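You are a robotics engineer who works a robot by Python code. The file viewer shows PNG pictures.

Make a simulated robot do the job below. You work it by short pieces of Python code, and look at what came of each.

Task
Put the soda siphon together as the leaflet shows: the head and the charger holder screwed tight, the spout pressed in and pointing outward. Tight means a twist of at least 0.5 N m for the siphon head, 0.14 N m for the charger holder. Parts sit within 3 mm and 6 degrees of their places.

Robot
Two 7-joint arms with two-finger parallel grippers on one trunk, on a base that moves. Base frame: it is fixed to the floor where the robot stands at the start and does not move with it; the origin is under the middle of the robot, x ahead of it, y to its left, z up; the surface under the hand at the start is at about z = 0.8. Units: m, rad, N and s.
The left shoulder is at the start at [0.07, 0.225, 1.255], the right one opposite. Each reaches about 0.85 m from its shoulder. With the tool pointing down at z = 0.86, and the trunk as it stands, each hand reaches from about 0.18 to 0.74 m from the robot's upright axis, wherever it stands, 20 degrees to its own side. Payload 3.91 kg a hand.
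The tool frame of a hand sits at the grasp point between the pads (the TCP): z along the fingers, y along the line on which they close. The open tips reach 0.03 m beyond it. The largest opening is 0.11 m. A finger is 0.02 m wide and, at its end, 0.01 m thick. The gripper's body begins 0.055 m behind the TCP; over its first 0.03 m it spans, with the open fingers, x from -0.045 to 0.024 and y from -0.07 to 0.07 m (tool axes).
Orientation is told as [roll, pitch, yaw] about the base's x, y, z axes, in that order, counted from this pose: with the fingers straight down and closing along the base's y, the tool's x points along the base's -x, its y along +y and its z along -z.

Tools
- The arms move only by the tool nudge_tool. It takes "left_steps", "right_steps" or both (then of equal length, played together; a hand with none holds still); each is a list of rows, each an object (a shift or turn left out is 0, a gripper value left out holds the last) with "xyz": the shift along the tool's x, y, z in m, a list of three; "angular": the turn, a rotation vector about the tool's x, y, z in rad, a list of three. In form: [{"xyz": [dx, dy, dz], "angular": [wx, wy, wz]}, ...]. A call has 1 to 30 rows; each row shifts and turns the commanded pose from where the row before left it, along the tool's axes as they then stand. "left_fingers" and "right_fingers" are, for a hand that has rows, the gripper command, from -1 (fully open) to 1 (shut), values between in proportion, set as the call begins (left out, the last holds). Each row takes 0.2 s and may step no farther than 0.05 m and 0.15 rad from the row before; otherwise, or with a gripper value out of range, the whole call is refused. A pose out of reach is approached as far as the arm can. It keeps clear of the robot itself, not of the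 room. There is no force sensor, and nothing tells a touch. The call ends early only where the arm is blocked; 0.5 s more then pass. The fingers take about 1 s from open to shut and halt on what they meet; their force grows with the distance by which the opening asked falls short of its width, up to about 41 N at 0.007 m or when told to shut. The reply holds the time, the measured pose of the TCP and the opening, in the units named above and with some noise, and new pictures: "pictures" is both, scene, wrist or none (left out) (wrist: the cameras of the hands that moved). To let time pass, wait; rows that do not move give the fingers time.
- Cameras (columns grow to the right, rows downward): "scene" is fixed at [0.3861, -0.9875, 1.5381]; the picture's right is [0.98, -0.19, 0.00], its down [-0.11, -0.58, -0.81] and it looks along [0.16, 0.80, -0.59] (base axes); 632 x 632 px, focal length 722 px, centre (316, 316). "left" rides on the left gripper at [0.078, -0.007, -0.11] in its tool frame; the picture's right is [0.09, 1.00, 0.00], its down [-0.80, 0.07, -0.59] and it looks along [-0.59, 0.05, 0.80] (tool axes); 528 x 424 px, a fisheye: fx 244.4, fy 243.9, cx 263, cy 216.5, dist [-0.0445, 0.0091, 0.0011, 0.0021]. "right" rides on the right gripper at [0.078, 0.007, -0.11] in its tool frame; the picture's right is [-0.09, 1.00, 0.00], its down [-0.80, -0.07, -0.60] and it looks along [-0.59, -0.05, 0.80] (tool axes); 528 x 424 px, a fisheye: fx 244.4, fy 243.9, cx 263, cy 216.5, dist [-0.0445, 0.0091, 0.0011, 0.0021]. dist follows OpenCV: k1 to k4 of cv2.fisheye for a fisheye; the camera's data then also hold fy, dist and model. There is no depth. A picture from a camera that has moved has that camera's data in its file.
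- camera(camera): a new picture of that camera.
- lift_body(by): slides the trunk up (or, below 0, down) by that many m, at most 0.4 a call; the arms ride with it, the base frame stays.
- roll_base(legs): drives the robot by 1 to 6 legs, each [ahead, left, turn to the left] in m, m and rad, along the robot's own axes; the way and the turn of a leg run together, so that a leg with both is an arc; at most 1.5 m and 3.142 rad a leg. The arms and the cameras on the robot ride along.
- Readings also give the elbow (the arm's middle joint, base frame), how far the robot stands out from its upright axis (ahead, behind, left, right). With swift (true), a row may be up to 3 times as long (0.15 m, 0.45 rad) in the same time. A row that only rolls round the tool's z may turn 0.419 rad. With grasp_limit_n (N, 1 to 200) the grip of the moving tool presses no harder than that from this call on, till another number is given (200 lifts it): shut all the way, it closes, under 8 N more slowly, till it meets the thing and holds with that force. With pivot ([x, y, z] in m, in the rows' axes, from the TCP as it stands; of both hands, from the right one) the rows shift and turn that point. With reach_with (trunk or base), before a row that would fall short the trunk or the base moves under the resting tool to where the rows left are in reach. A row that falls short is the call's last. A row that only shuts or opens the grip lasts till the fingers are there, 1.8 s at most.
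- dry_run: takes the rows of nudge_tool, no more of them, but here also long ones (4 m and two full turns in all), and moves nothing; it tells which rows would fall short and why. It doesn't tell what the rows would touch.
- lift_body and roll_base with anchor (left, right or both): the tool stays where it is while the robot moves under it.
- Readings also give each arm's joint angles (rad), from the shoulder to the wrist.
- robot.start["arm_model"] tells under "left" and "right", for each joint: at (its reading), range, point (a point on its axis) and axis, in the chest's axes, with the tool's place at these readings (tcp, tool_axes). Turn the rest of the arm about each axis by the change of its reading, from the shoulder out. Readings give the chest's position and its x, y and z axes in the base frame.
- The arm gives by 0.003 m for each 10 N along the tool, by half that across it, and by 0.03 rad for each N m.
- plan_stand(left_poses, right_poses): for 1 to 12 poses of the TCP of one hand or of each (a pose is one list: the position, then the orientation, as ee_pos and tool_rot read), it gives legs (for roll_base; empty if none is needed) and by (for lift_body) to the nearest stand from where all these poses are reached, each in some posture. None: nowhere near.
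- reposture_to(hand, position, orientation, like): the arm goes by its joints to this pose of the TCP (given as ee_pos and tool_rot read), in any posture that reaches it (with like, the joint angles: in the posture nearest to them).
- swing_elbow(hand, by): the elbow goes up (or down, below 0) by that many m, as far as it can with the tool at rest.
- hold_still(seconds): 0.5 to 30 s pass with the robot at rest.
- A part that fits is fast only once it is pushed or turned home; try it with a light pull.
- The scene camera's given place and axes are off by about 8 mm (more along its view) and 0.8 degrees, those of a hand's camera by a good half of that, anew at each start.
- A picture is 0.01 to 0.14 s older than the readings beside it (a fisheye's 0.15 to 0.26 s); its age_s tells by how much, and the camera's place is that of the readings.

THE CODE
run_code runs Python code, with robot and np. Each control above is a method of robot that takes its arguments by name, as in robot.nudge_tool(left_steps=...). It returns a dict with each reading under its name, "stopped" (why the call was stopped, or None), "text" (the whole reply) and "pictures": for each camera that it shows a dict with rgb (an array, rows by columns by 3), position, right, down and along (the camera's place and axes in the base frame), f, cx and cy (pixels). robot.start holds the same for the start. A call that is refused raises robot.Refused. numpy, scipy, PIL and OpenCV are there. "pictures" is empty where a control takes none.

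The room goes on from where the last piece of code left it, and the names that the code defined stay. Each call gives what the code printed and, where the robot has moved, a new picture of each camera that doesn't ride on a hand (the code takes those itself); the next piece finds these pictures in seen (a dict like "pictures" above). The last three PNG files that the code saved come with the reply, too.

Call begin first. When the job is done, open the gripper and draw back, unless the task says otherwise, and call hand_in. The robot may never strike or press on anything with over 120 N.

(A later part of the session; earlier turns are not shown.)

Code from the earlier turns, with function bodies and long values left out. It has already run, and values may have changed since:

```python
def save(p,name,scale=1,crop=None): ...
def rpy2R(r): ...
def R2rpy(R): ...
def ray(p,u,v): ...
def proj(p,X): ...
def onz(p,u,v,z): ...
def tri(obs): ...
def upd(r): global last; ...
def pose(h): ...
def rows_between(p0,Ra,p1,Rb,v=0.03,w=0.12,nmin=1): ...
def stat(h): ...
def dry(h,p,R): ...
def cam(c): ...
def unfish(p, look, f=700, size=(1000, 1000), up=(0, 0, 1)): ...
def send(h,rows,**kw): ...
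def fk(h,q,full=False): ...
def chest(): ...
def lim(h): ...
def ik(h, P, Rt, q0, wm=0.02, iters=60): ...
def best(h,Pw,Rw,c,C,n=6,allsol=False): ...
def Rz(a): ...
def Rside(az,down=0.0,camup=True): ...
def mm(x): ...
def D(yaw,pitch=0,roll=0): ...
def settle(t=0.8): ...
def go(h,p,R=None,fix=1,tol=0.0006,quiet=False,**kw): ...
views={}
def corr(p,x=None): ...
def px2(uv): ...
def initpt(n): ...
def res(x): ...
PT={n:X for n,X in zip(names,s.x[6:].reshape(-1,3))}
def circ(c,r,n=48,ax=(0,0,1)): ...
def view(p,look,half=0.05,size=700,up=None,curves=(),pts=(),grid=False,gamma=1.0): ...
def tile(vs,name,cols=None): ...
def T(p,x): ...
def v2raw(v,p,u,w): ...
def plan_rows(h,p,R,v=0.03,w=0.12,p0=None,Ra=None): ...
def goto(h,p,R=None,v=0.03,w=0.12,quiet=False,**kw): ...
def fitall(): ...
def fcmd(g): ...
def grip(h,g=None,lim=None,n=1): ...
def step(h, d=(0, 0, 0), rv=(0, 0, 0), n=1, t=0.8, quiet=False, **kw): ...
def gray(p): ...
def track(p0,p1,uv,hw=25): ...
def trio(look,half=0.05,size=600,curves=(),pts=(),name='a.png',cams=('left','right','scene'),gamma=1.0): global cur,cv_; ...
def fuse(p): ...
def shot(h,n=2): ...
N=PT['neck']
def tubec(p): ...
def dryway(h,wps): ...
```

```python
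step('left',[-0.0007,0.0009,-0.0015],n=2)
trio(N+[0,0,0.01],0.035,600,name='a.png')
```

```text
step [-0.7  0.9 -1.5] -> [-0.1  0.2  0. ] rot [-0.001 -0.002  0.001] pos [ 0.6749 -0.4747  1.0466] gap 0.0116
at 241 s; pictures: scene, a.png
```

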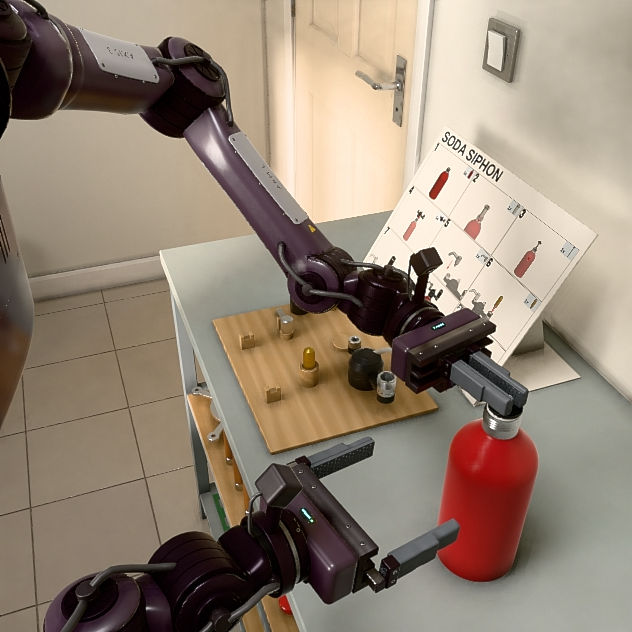

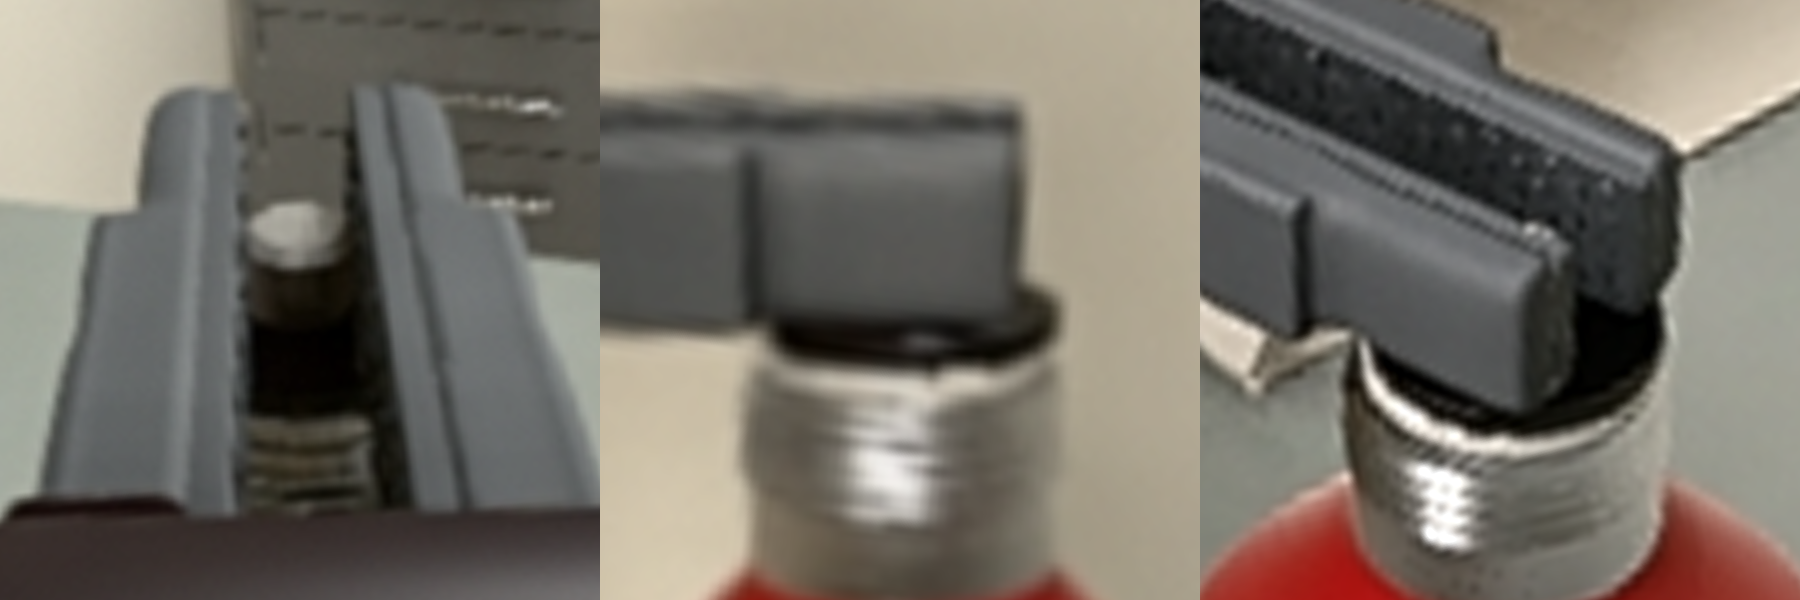

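```python
step('left',[0,0,0.003],n=2)
trio(N+[0,0,0.01],0.035,600,name='a.png')
```

```text
step [0. 0. 3.] -> [-0.5  0.4  0.5] rot [ 0.003  0.005 -0.001] pos [ 0.6744 -0.4743  1.0471] gap 0.0116
at 243 s; pictures: scene, a.png
```

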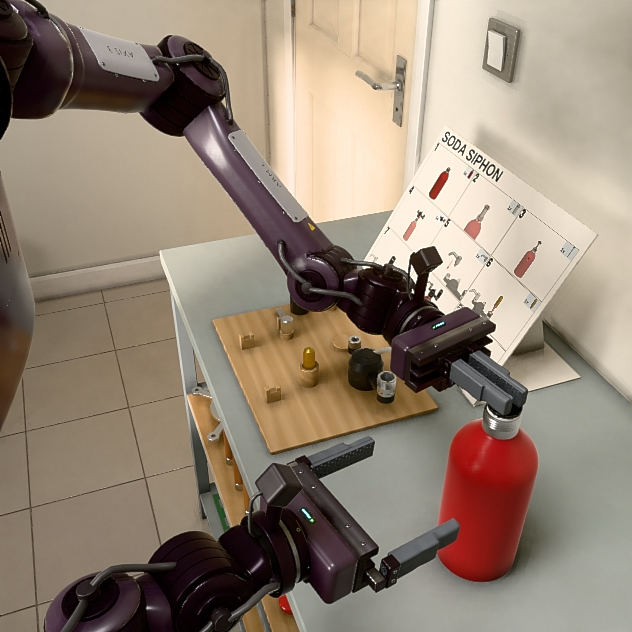

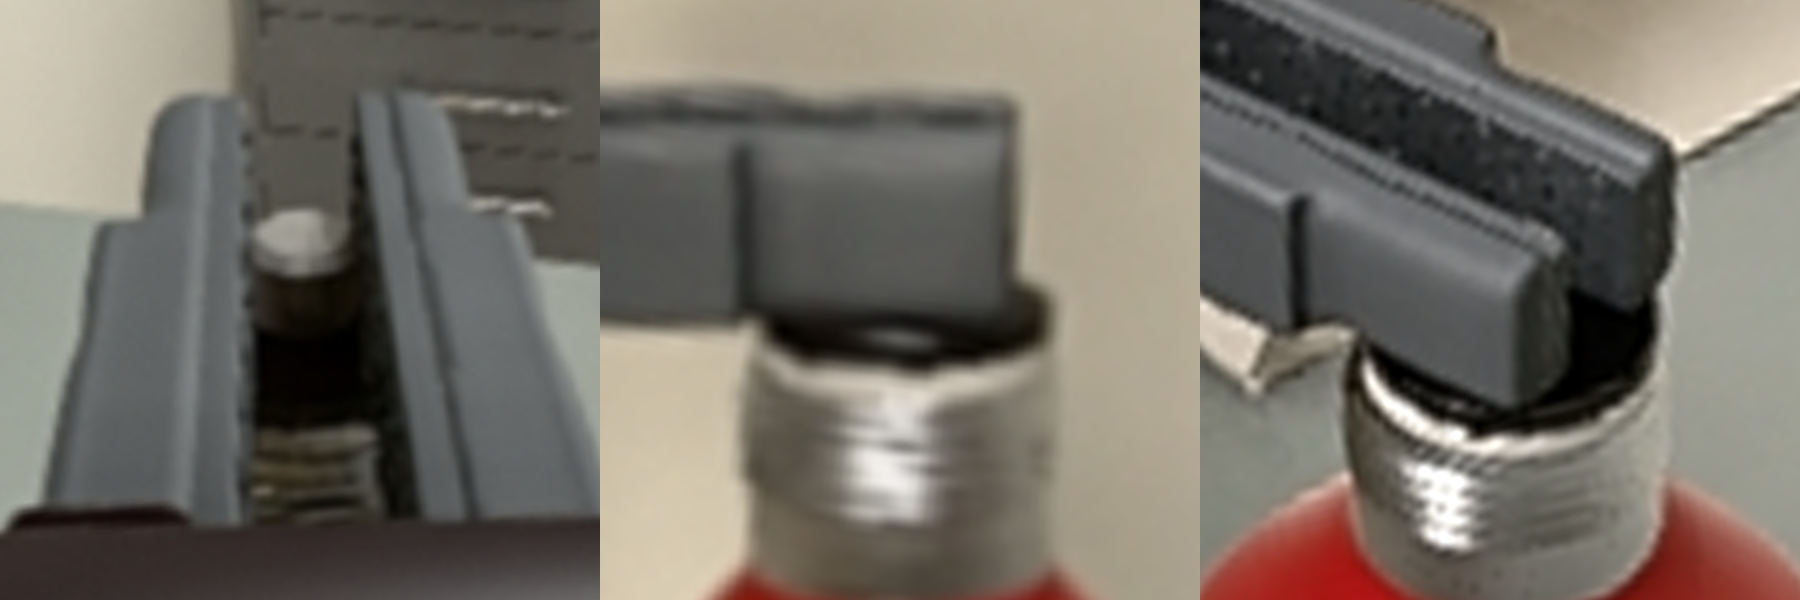

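```python
grip('left',0.035)
step('left',[0,0,0.04],n=4)
trio(N+[0,0,0.01],0.035,600,name='a.png')
H=PT['head'];CS=PT['csock'];SS=PT['ssock']
vs=[view(views[k],H-[0,0,0.02],0.085,600,gamma=0.6,pts=[H,CS,SS]) for k in ['a','b','e','f','t1','s2']]
tile(vs,'b.png',3)
print(np.linalg.norm((CS-H)[:2]),np.linalg.norm((SS-H)[:2]),np.arctan2(*(SS-CS)[1::-1]))
```

```text
gap 0.0355
step [ 0.  0. 40.] -> [ 0.1  1.1 40.1] rot [ 0.001 -0.001 -0.001] pos [ 0.6732 -0.4734  1.0873] gap 0.0355
0.06925970402010846 0.04506829678513989 1.751676844241996
at 246 s; pictures: scene, a.png, b.png
```

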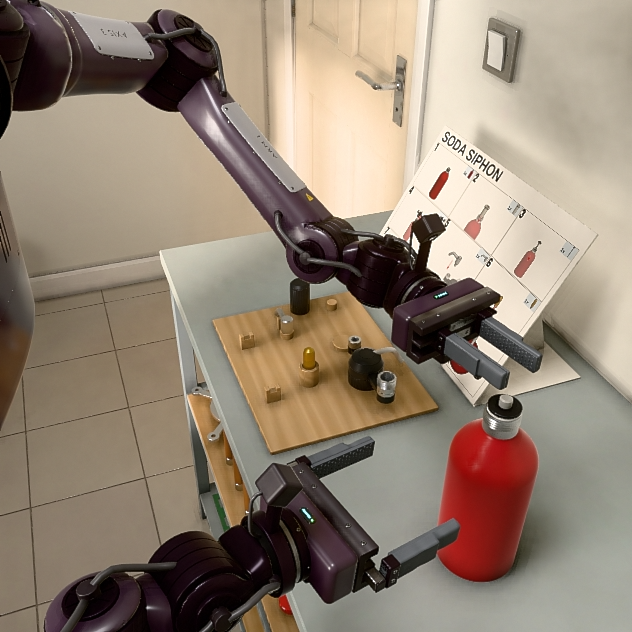

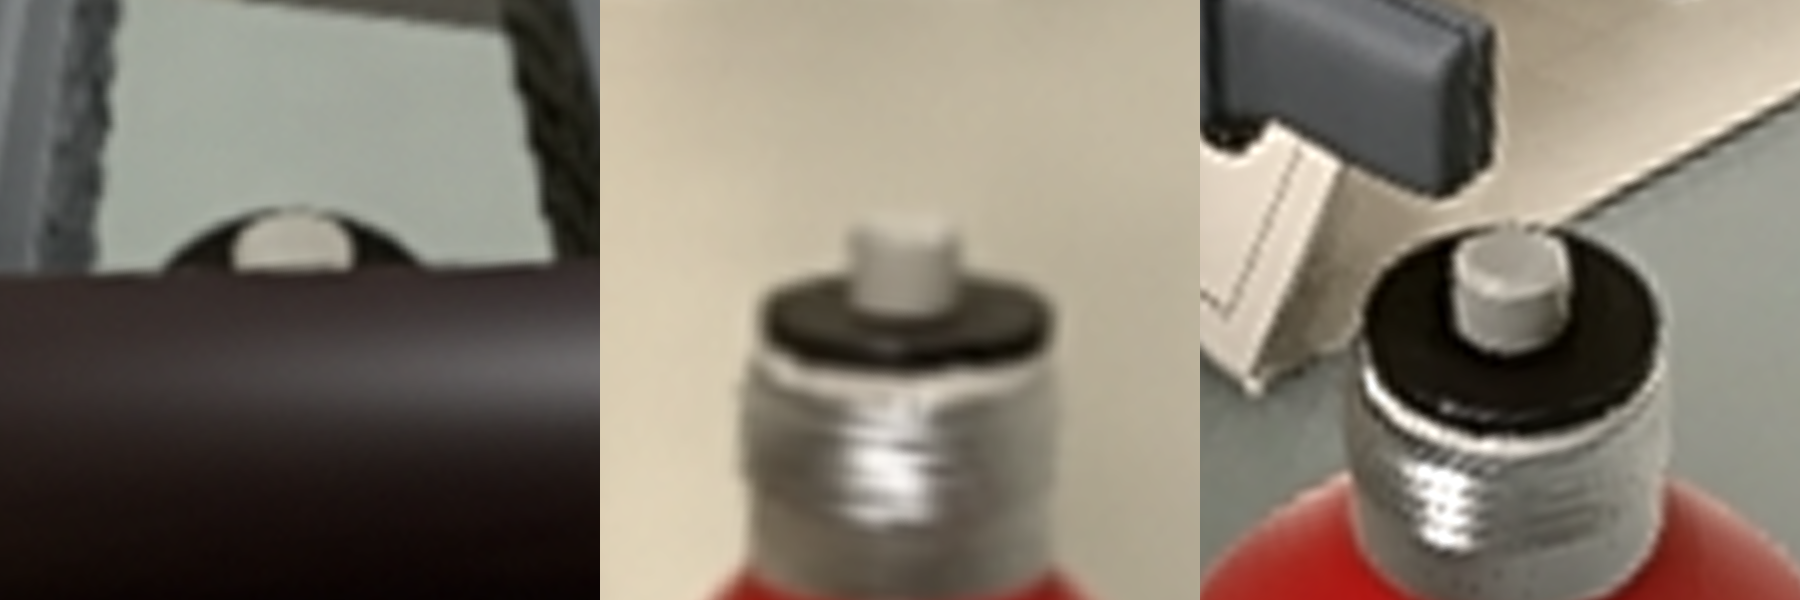

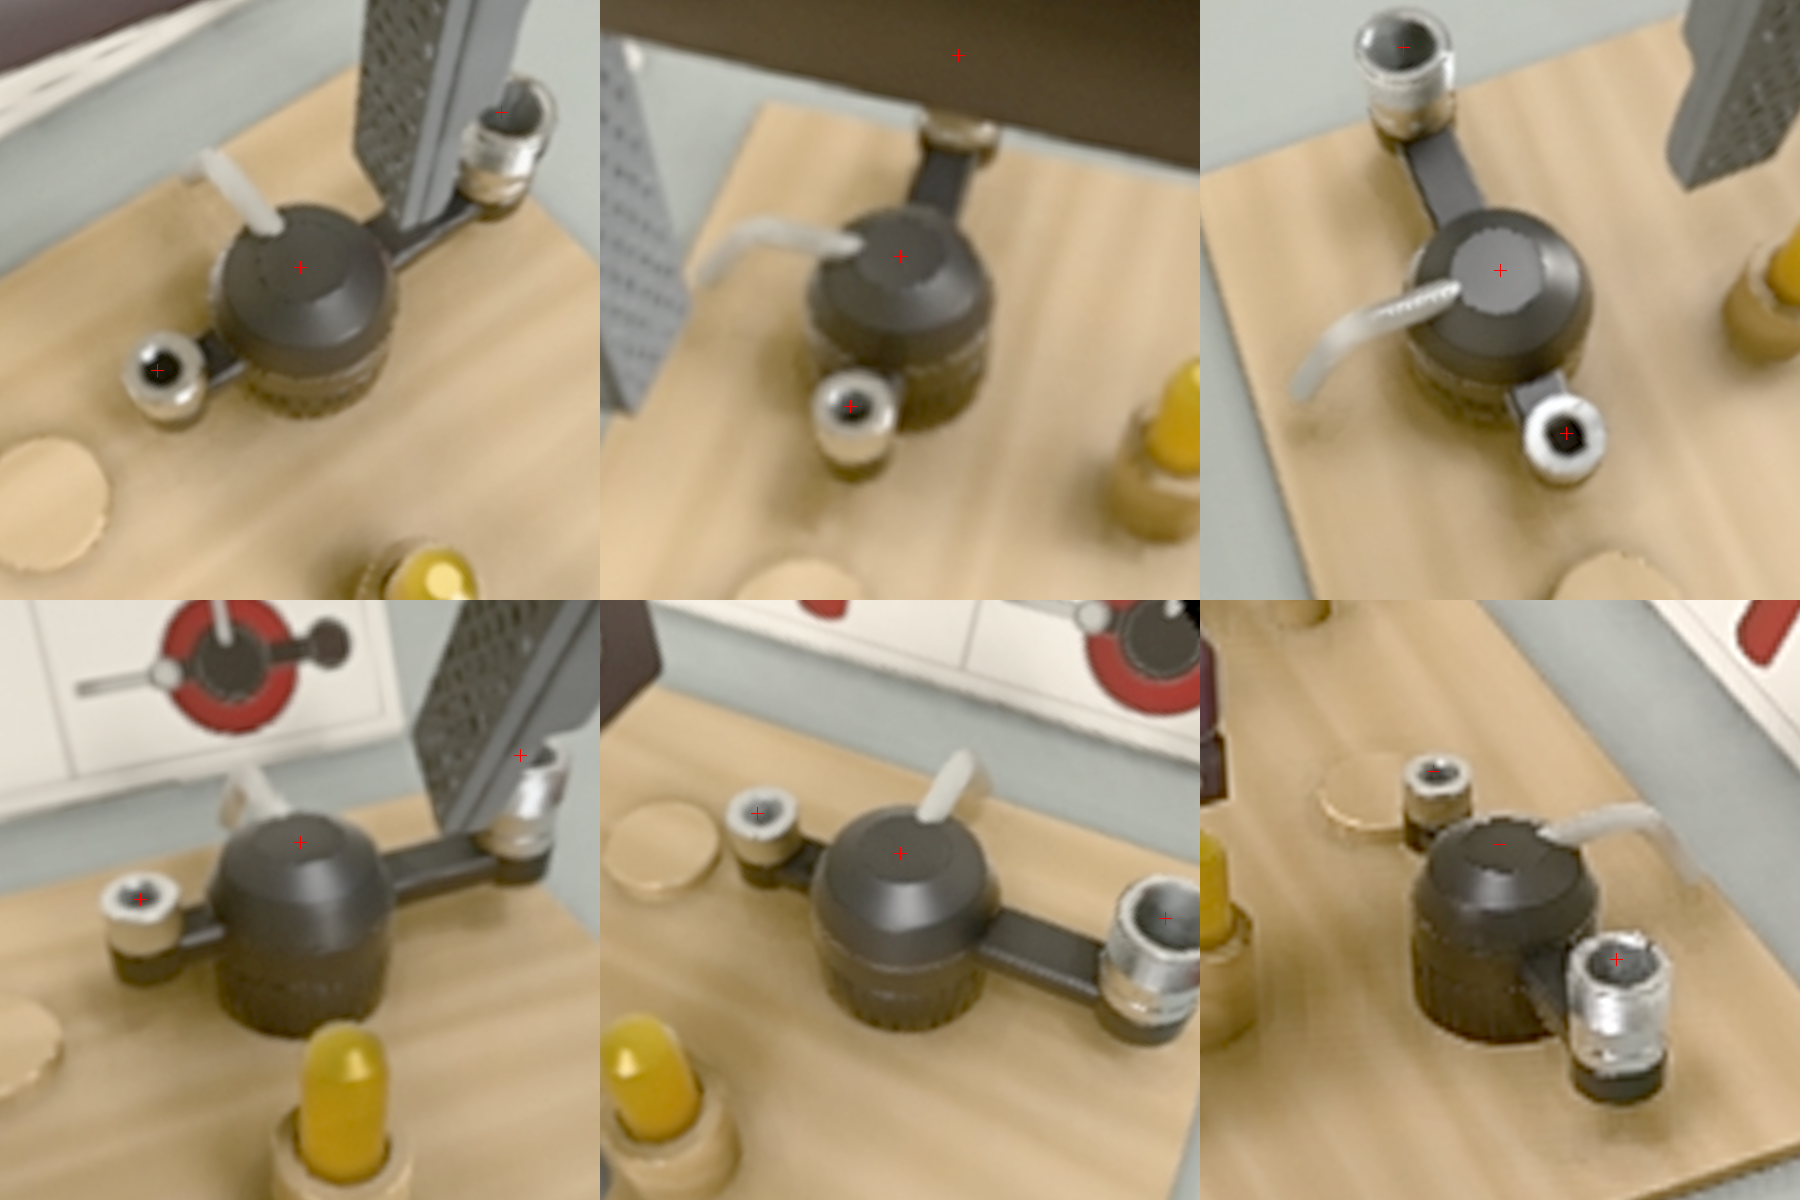

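```python
yawH=-2.12
wps=[([0.64,-0.40,1.15],Rside(-1.15,0.3)),([0.61,-0.28,1.08],D(-3.8)),([0.615,-0.20,1.0],D(yawH))]
dryway('left',wps)
for p_,R_ in wps: goto('left',p_,R_,w=0.13,left_fingers=fcmd(0.066),grasp_limit_n=200)
go('left',[H[0],H[1],0.93],D(yawH));views['h1']=shot('left')
go('left',[H[0],H[1],0.90],D(yawH),fix=0);views['h2']=shot('left')
def headc(H,az=0.181):
    e=np.array([np.cos(az),np.sin(az),0]);f=np.array([-e[1],e[0],0])
    return [circ(H,0.012),circ(H-[0,0,0.013],0.026),circ(H-[0,0,0.051],0.026),circ(H+f*0.045-[0,0,0.0055],0.0105),circ(H-f*0.07+[0,0,0.0103],0.013)]
tile([view(views[k],H-[0,0,0.02],0.06,600,gamma=0.6,curves=headc(H)) for k in ['h1','h2','t1','e','f','s2']],'a.png',3)
```

```text
13 every row is in reach
left pos [ 0.6409 -0.4006  1.1482] rot [-0.021  1.265  1.973] gap 0.0664 q [ 1.459  1.428 -1.895  1.96  -0.044  0.463 -1.951] t 247.6
  err [ 0.0009 -0.0006 -0.0018] [ 0.0078 -0.0034  0.0015]
left pos [ 0.6101 -0.2799  1.0803] rot [0.003 0.006 2.481] gap 0.0664 q [ 1.836  1.047 -1.981  1.778 -1.363  0.091 -1.435] t 250.9
  err [0.0001 0.0001 0.0003] [-0.006  -0.0029 -0.0022]
left pos [ 0.6148 -0.1985  1.0022] rot [ 0.002  0.    -2.117] gap 0.0664 q [ 1.606  1.147 -1.951  1.585 -1.22   0.007 -0.026] t 254.5
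  err [-0.0002  0.0015  0.0022] [-0.001  -0.0017  0.003 ]
left pos [ 0.622  -0.17    0.9299] rot [-0.001 -0.001 -2.127] gap 0.0664 q [ 1.491  1.066 -2.054  1.391 -1.018  0.054 -0.122] t 257.5
  err [ 0.0005  0.0011 -0.0001] [-0.0003  0.0014 -0.007 ]
left pos [ 0.6219 -0.1714  0.8997] rot [-0.003  0.007 -2.118] gap 0.0664 q [ 1.414  1.016 -2.056  1.326 -0.949  0.052 -0.112] t 259.2
  err [ 0.0004 -0.0003 -0.0003] [ 0.0075 -0.0011  0.002 ]
at 259 s; pictures: scene, a.png
```

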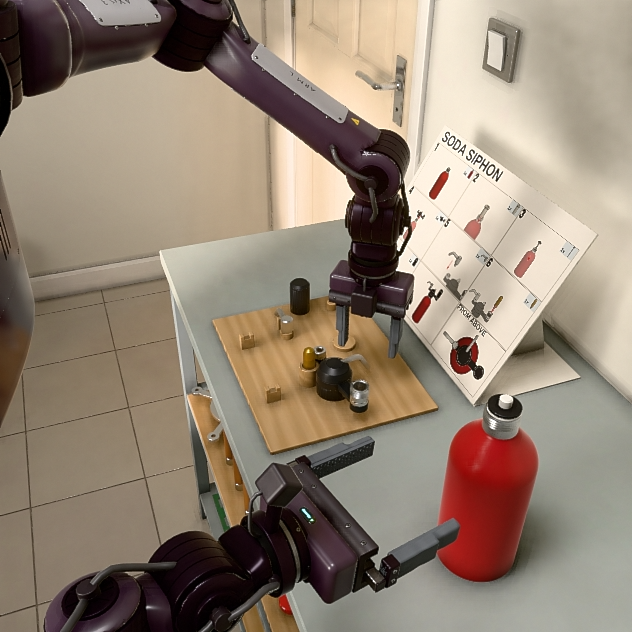

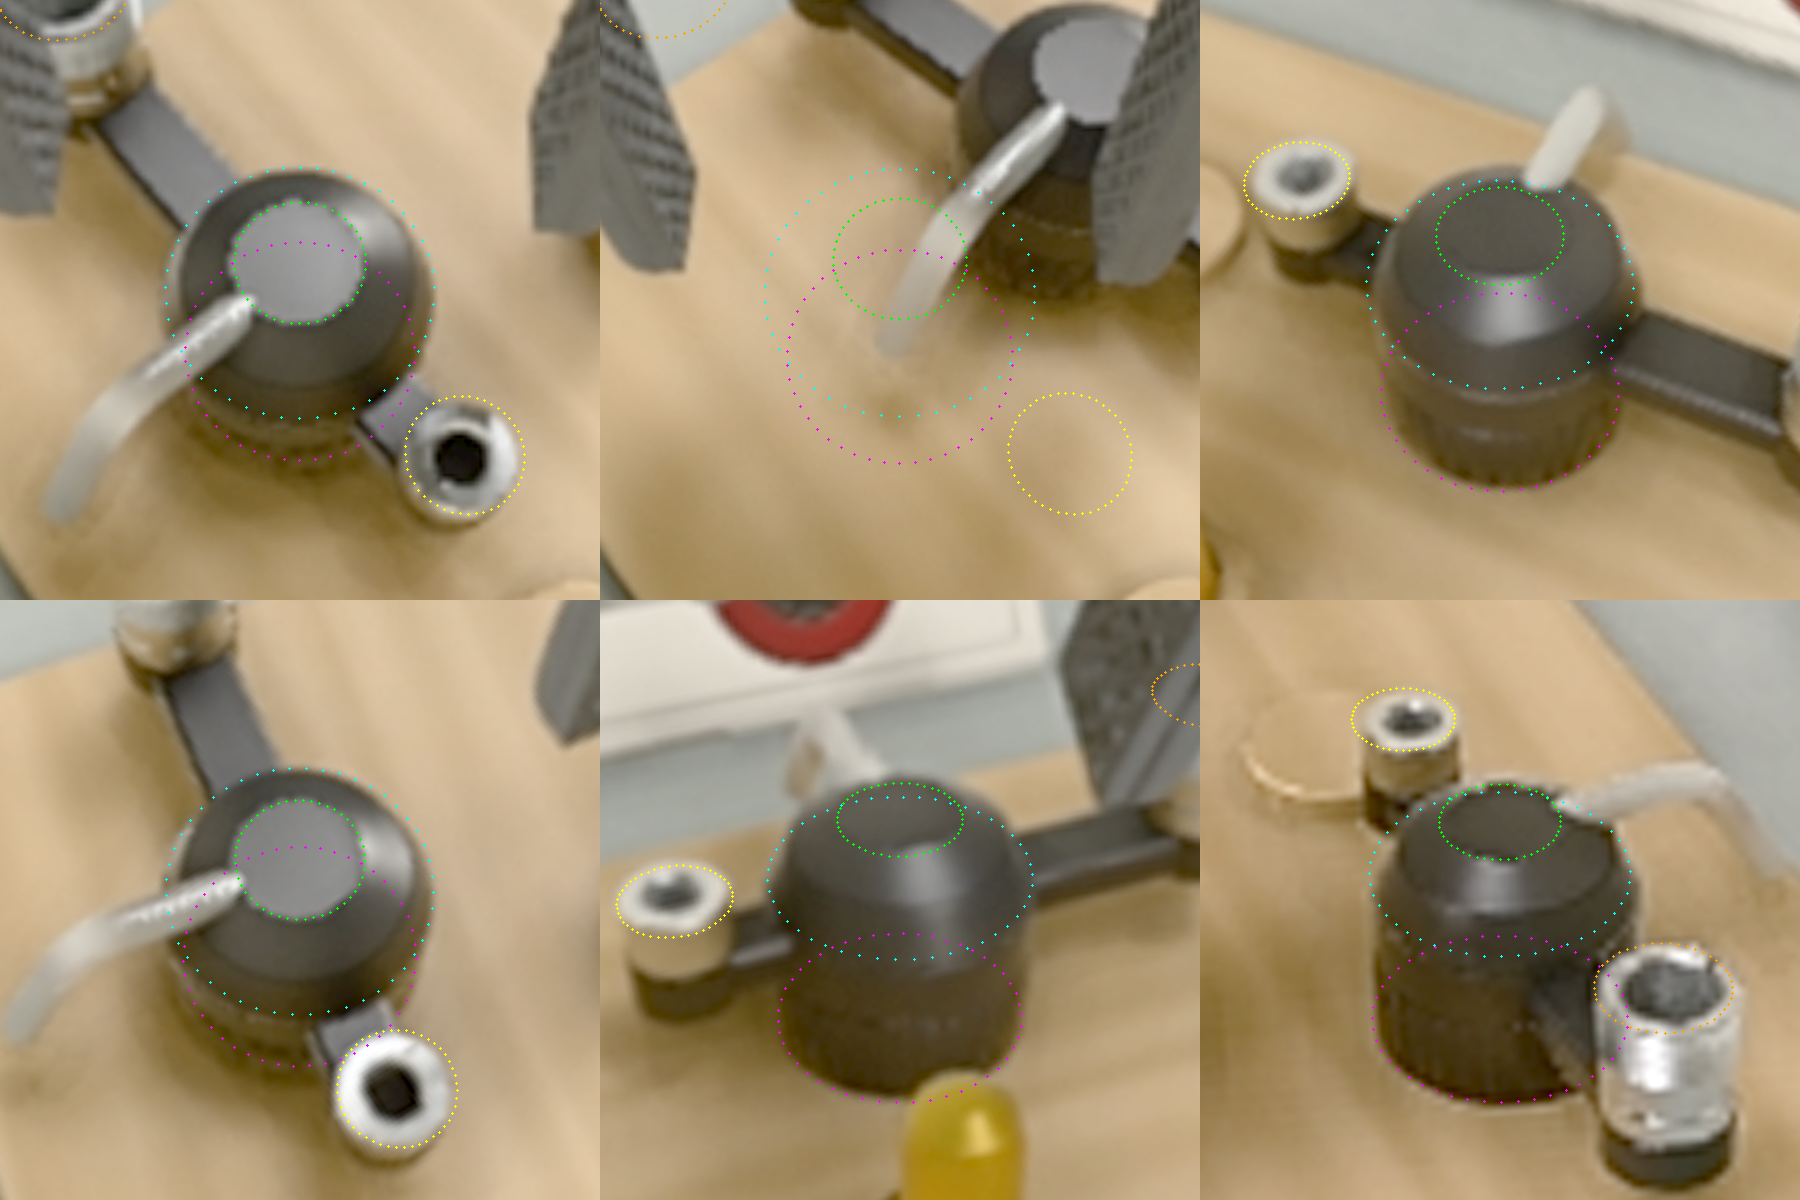

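```python
sA=shot('scene');settle(2.0);sB=shot('scene');pA=shot('left')
go('left',[0.60,-0.17,0.95],D(yawH),fix=0);views['h3']=shot('left');sC=shot('scene')
tile([view(s,H-[0.03,0,0.02],0.11,600) for s in (views['s2'],sA,sC)],'a.png')
save(pA,'b.png',2);save(views['h3'],'c.png',2)
```

```text
left pos [ 0.5989 -0.1707  0.9478] rot [-0.001 -0.004 -2.119] gap 0.0664 q [ 1.522  1.166 -2.021  1.518 -1.073  0.007 -0.105] t 262.8
  err [-0.0011 -0.0007 -0.0022] [-0.0029  0.0029  0.001 ]
at 263 s; pictures: scene, a.png, b.png, c.png
```

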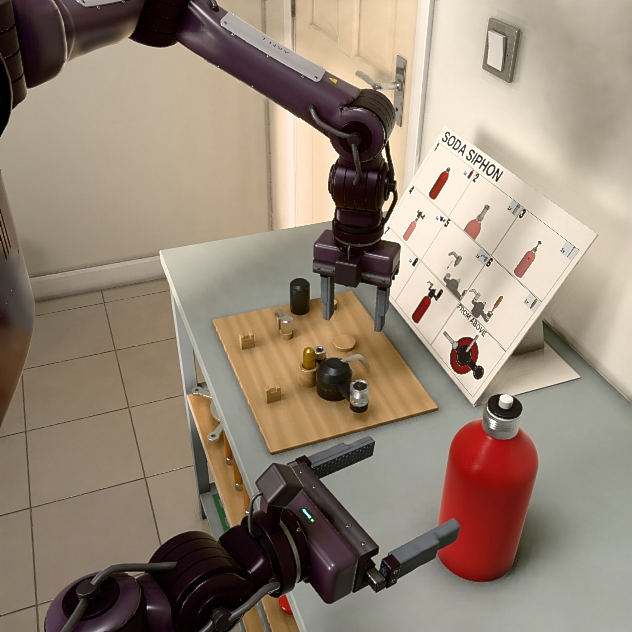

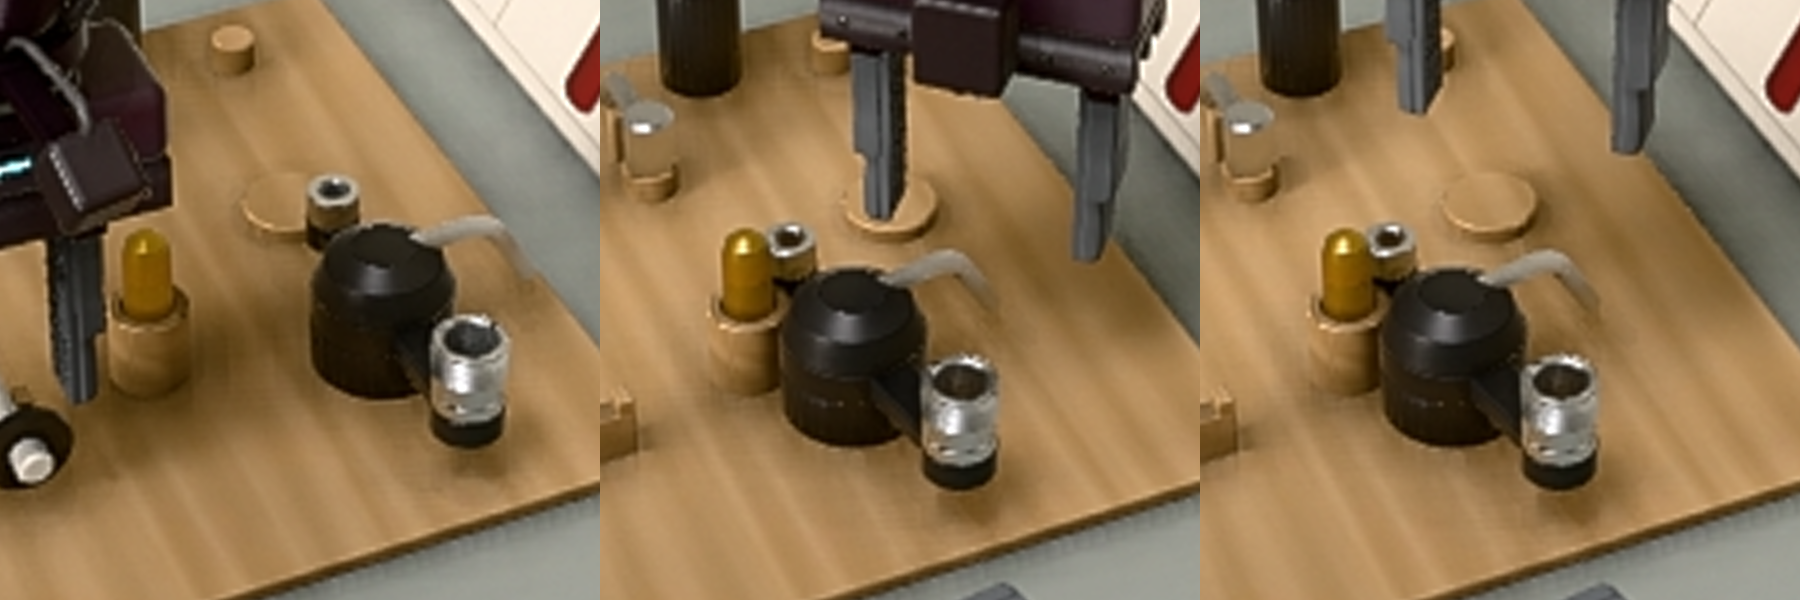

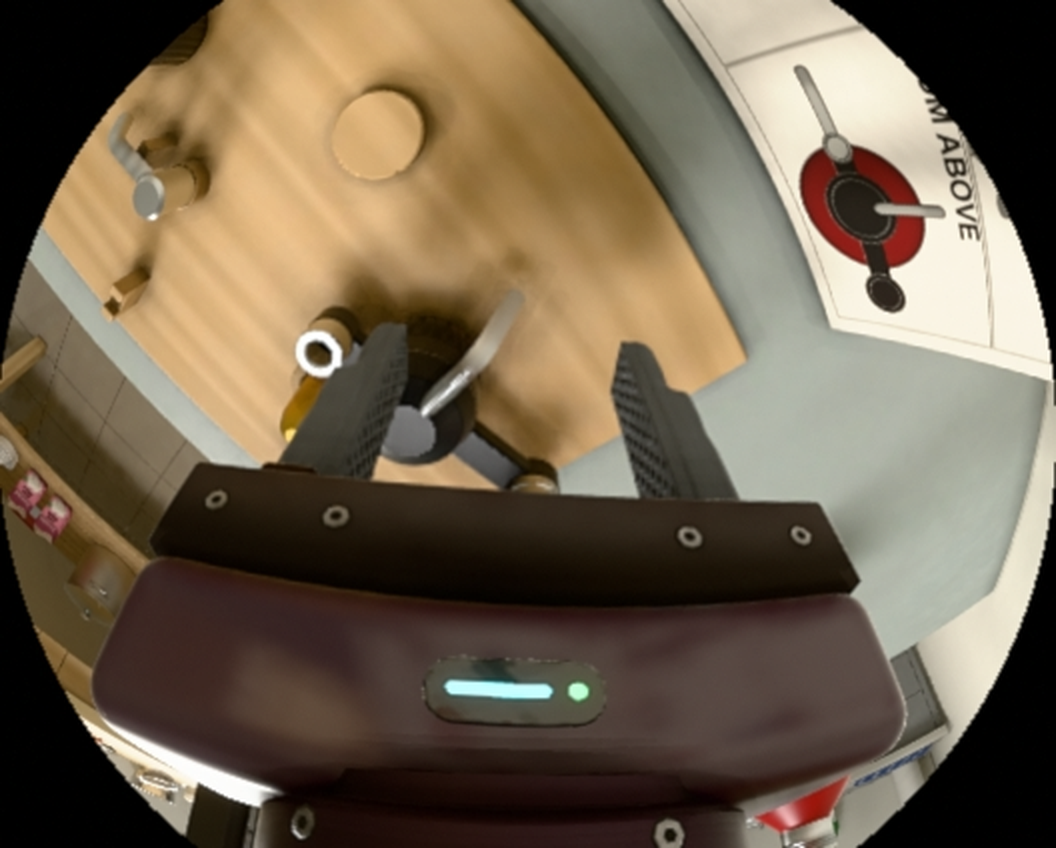

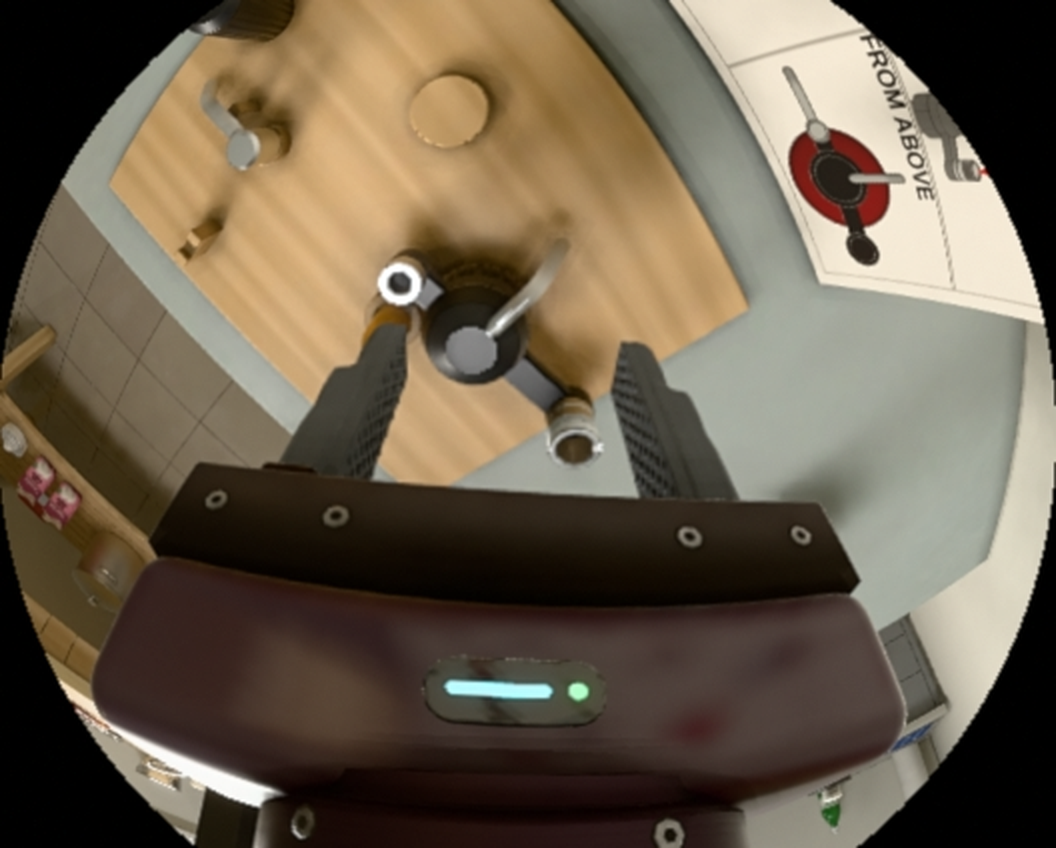

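```python
go('left',[0.57,-0.185,0.95],D(-3.6),fix=0);views['h4']=shot('left')
go('left',[0.57,-0.185,0.95],D(-0.4),fix=0,w=0.14);views['h5']=shot('left')
views['s3']=shot('scene')
H0=np.array([0.565,-0.18,0.85])
vs=[view(views[k],H0,0.08,750,gamma=0.6) for k in ['h3','h4','h5','s3']]
tile(vs,'a.png',2)
```

```text
left pos [ 0.5718 -0.1845  0.9502] rot [-0.003  0.004  2.683] gap 0.0664 q [ 1.674  1.213 -2.203  1.682 -1.031 -0.028 -1.492] t 266.6
  err [0.0018 0.0005 0.0002] [ 0.0009 -0.0049 -0.0002]
left pos [ 0.5703 -0.1853  0.9518] rot [-0.002  0.003 -0.406] gap 0.0664 q [ 1.361  1.255 -1.81   1.656 -1.141 -0.099  1.639] t 272.3
  err [ 0.0003 -0.0003  0.0018] [-0.0007  0.0035 -0.006 ]
at 272 s; pictures: scene, a.png
```

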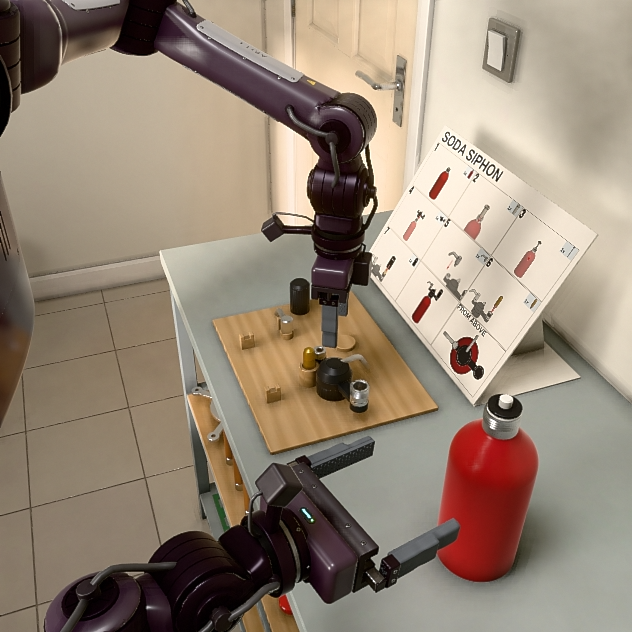

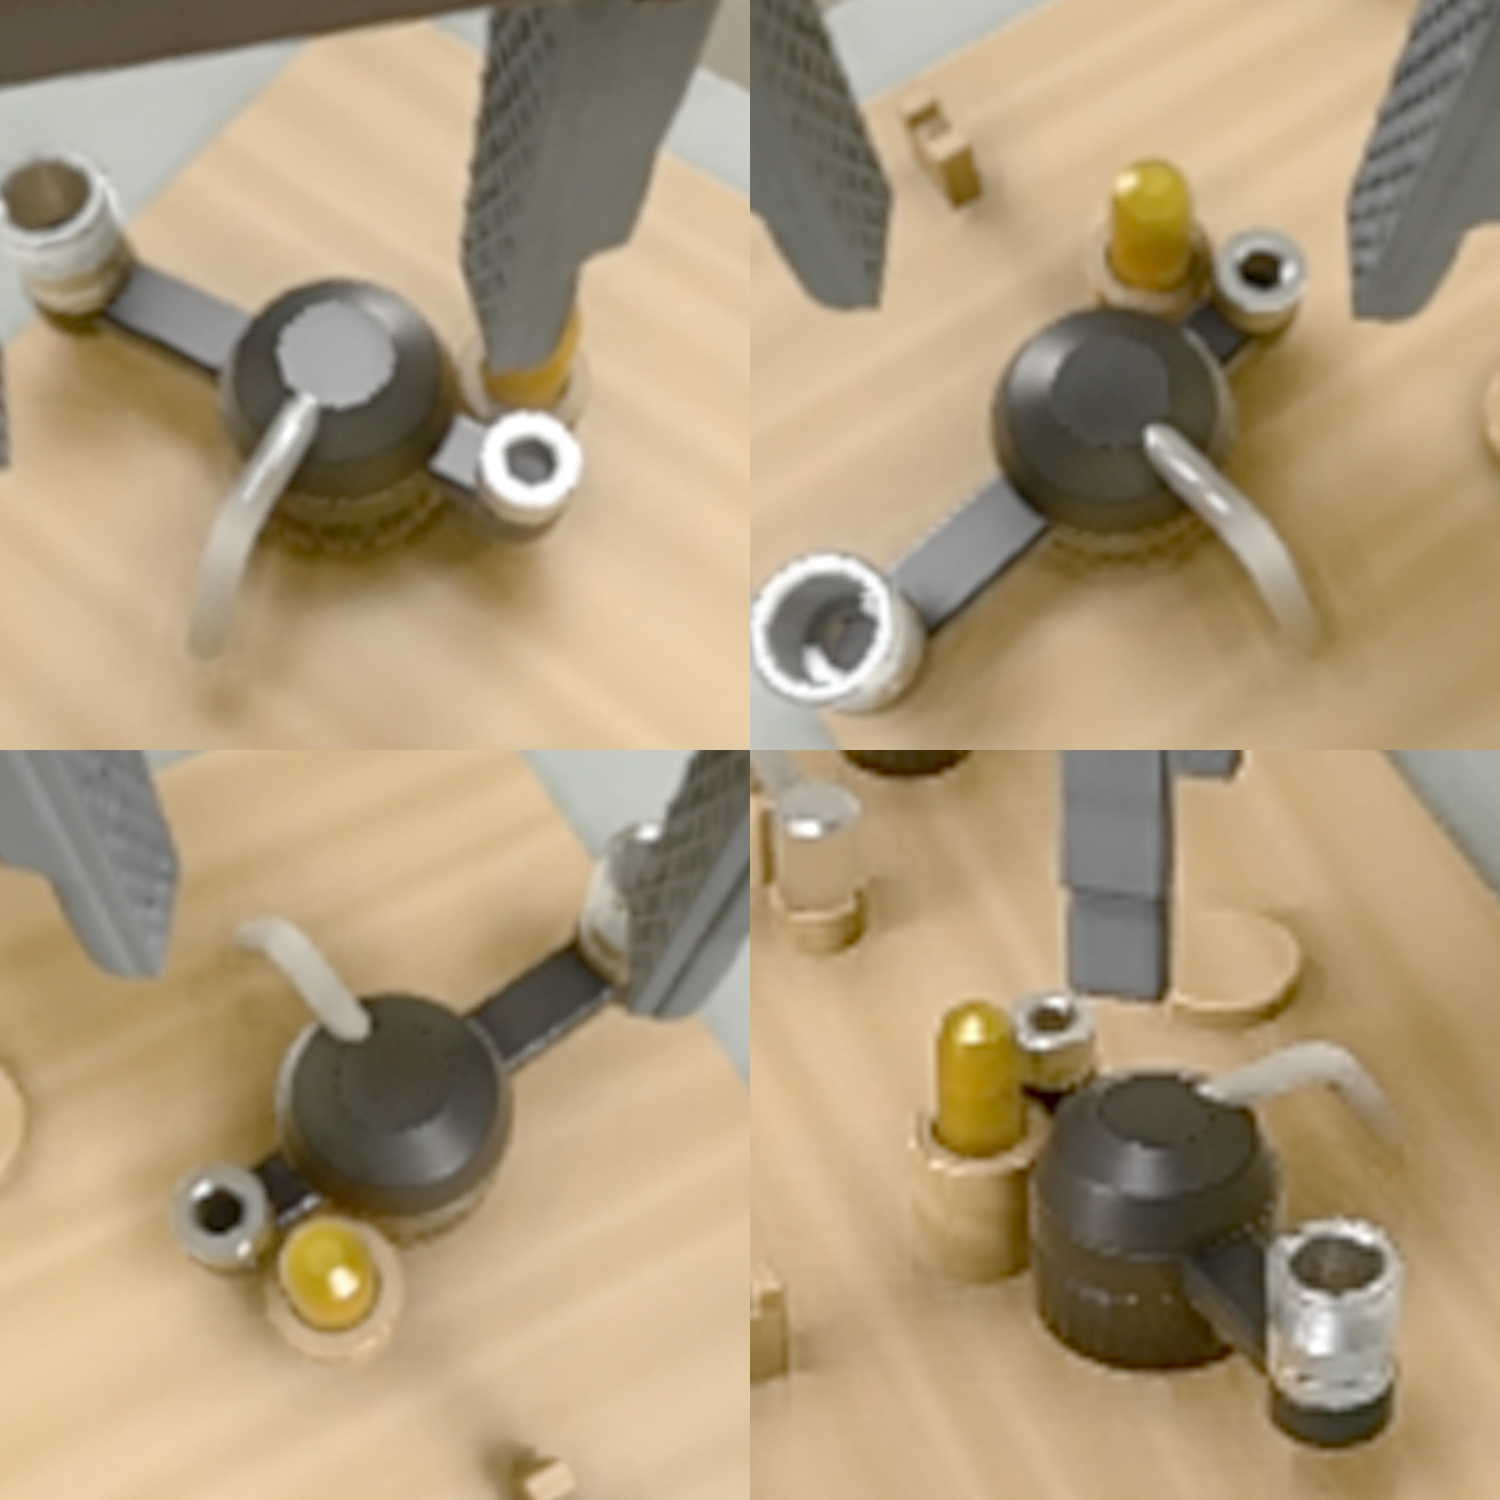

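```python
H,e=tri([(vs[0],336,354),(vs[1],360,388),(vs[2],396,318),(vs[3],406,360)]);print('H',H,e)
SS,e=tri([(vs[0],531,460),(vs[1],510,268),(vs[2],218,462),(vs[3],301,268)]);print('SS',SS,e)
CS,e=tri([(vs[0],47,192),(vs[1],74,627),(vs[3],587,512)]);print('CS',CS,e)
LV,e=tri([(vs[0],203,650),(vs[1],556,640),(vs[2],243,185),(vs[3],640,385)]);print('LV',LV,e)
LK,e=tri([(vs[0],233,535),(vs[1],511,552),(vs[2],281,185),(vs[3],575,305)]);print('LK',LK,e)
CH,e=tri([(vs[1],401,195),(vs[2],325,512),(vs[3],228,283)]);print('charger dome centre',CH,e)
azS=np.arctan2(*(SS-CS)[1::-1]);print(azS,np.linalg.norm((SS-H)[:2]),np.linalg.norm((CS-H)[:2]),np.linalg.norm((CH-H)[:2]),np.arctan2(*(CH-H)[1::-1]),np.arctan2(*(LV-H)[1::-1]))
```

```text
H [ 0.5708 -0.1863  0.8596] [0.0006, 0.0013, 0.0019, 0.0012]
SS [ 0.5561 -0.1433  0.8527] [0.0001, 0.0006, 0.0003, 0.0004]
CS [ 0.5925 -0.2524  0.8684] [0.0007, 0.0005, 0.0007]
LV [ 0.6285 -0.1665  0.8262] [0.0006, 0.0005, 0.0012, 0.0012]
LK [ 0.611  -0.1725  0.8556] [0.0007, 0.0006, 0.0009, 0.0004]
charger dome centre [ 0.5368 -0.1611  0.8659] [0.0009, 0.0006, 0.0007]
1.8926617252709028 0.045333201835172886 0.06958359544028414 0.04225678860456405 2.5028305234149313 0.3299220828695986
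at 272 s; pictures: none, as the robot has not moved
```

```python
H=np.array([0.5705,-0.1861,0.858]);azL=azS-np.pi/2
yawH=azS-0.84-np.pi/2
go('left',[H[0],H[1],0.897],D(yawH),v=0.015,left_fingers=fcmd(0.068))
trio(H-[0,0,0.01],0.06,700,curves=headc(H,azL),cams=('left','scene'),gamma=0.6)
```

```text
left pos [ 0.5721 -0.1868  0.897 ] rot [-0.009  0.004 -0.516] gap 0.0685 q [ 1.306  1.164 -1.908  1.543 -0.99  -0.082  1.51 ] t 275.7
  err [ 0.0016 -0.0007  0.    ] [-0.0058  0.0079  0.0022]
at 276 s; pictures: scene, a.png
```

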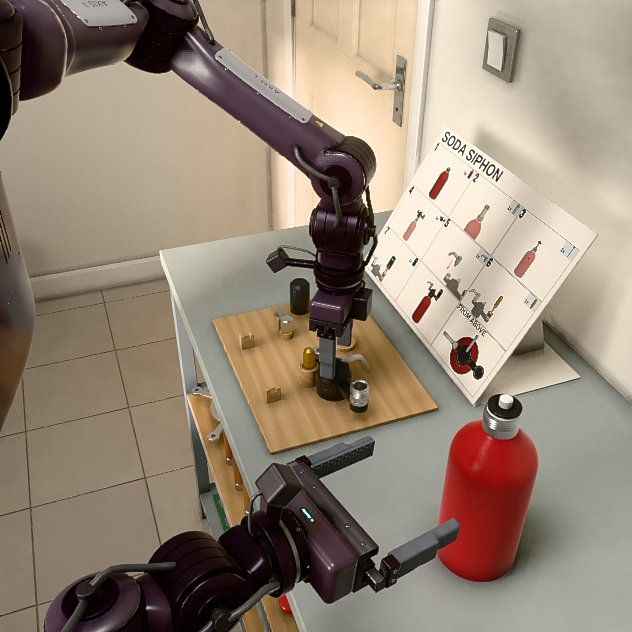

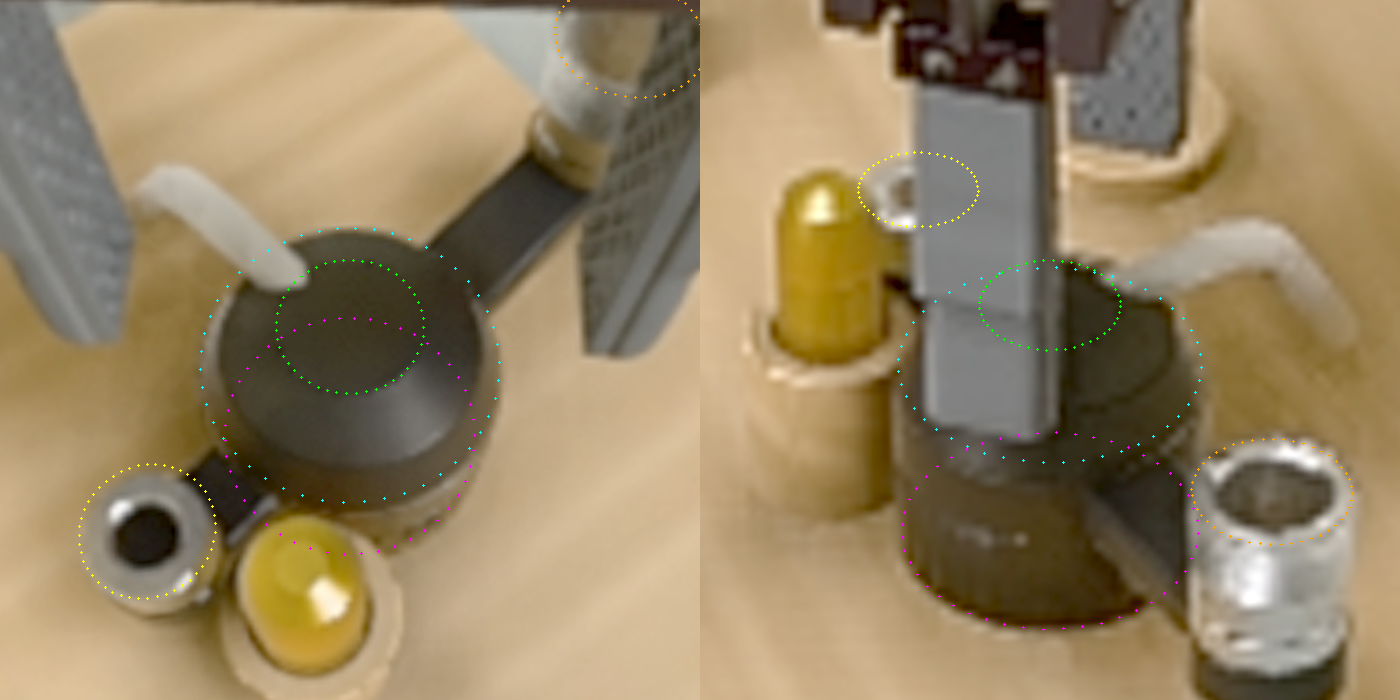

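```python
go('left',[H[0],H[1],0.847],D(yawH),v=0.008,fix=0)
trio(H-[0,0,0.02],0.06,700,curves=headc(H,azL),cams=('left','scene'),gamma=0.6)
p=cur['left'];print(p['Rt'].T@(H-p['tcp']),R2rpy(p['Rt']))
```

```text
left pos [ 0.5682 -0.1872  0.8464] rot [ 0.002  0.    -0.517] gap 0.0685 q [ 1.189  1.082 -1.922  1.429 -0.862 -0.087  1.489] t 278.3
  err [-0.0023 -0.0011 -0.0006] [ 0.0017 -0.001   0.0011]
[-0.0014  0.0016 -0.0117] [ 0.001   0.0007 -0.5162]
at 278 s; pictures: scene, a.png
```

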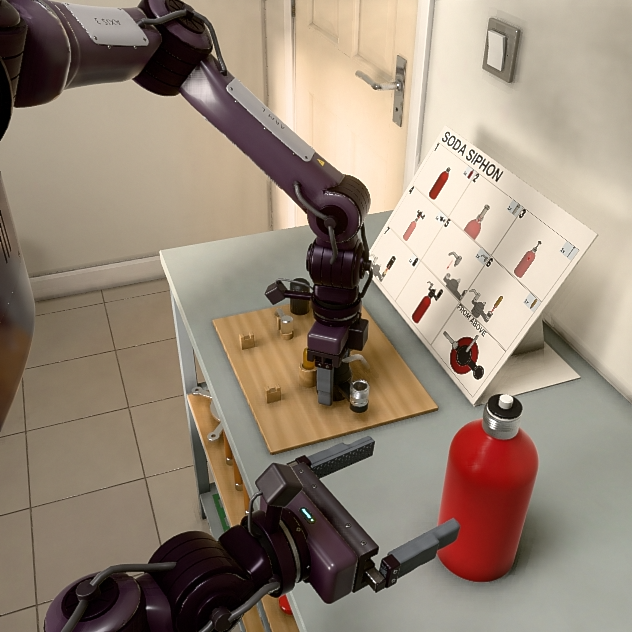

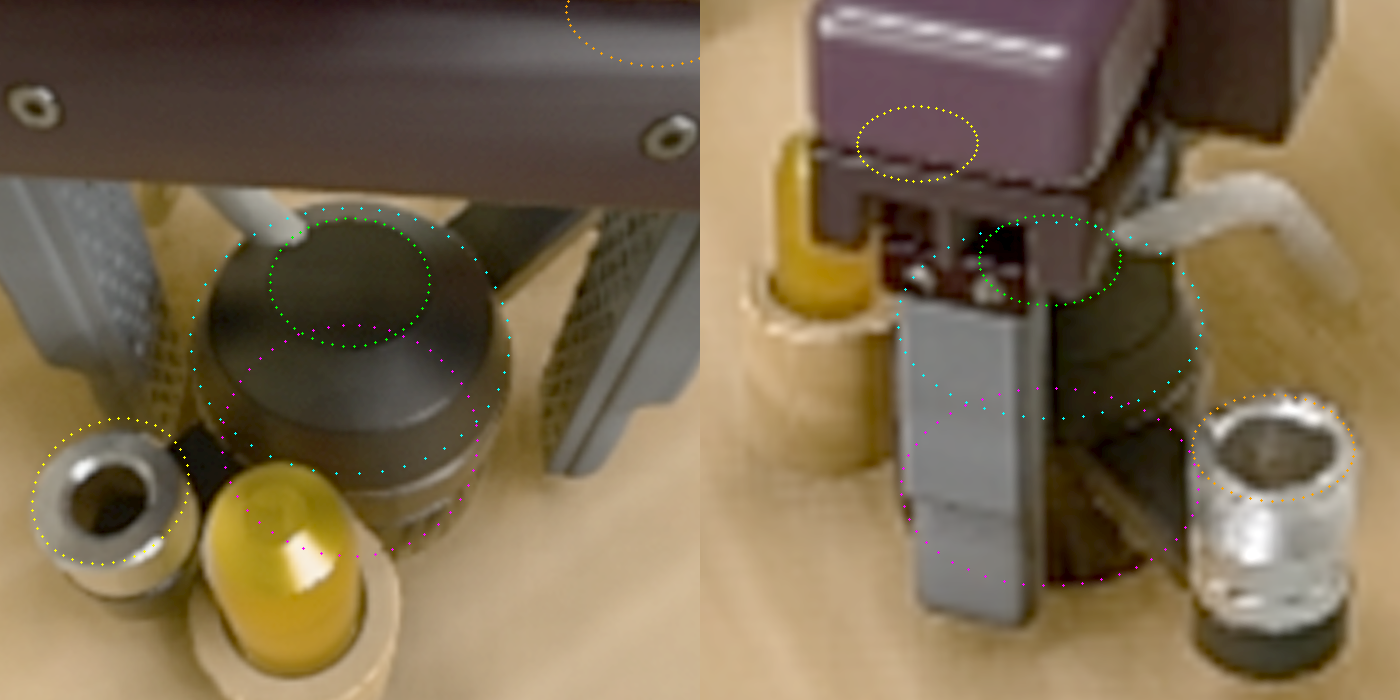

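```python
step('left',[0.0004,0.0005,0])
grip('left',None,lim=200)
pg=shot('left');v1=view(pg,H-[0,0,0.02],0.06,600,curves=headc(H,azL),gamma=0.6)
print(pg['tcp'],R2rpy(pg['Rt']))
step('left',[0.001,-0.001,0.02],n=5)
step('left',[0.004,-0.004,0.07],n=5)
p=shot('left');Hn=T(p,pg['Rt'].T@(H-pg['tcp']))[0]
tile([v1,view(p,Hn-[0,0,0.02],0.06,600,curves=headc(Hn,azL),gamma=0.6),view(shot('scene'),Hn-[0,0,0.05],0.1,600,curves=headc(Hn,azL),gamma=0.6)],'a.png')
```

```text
step [0.4 0.5 0. ] -> [ 1.2  0.5 -1. ] rot [0. 0. 0.] pos [ 0.5694 -0.1867  0.8454] gap 0.0685
gap 0.0537
[ 0.5702 -0.1868  0.8457] [-0.0007 -0.001  -0.519 ]
step [ 1. -1. 20.] -> [ 1.2  0.4 20.5] rot [-0.001 -0.002  0.   ] pos [ 0.5708 -0.1864  0.8658] gap 0.0537
step [ 4. -4. 70.] -> [ 3.1 -5.2 71.7] rot [0. 0. 0.] pos [ 0.5739 -0.1916  0.9375] gap 0.0537
at 286 s; pictures: scene, a.png
```

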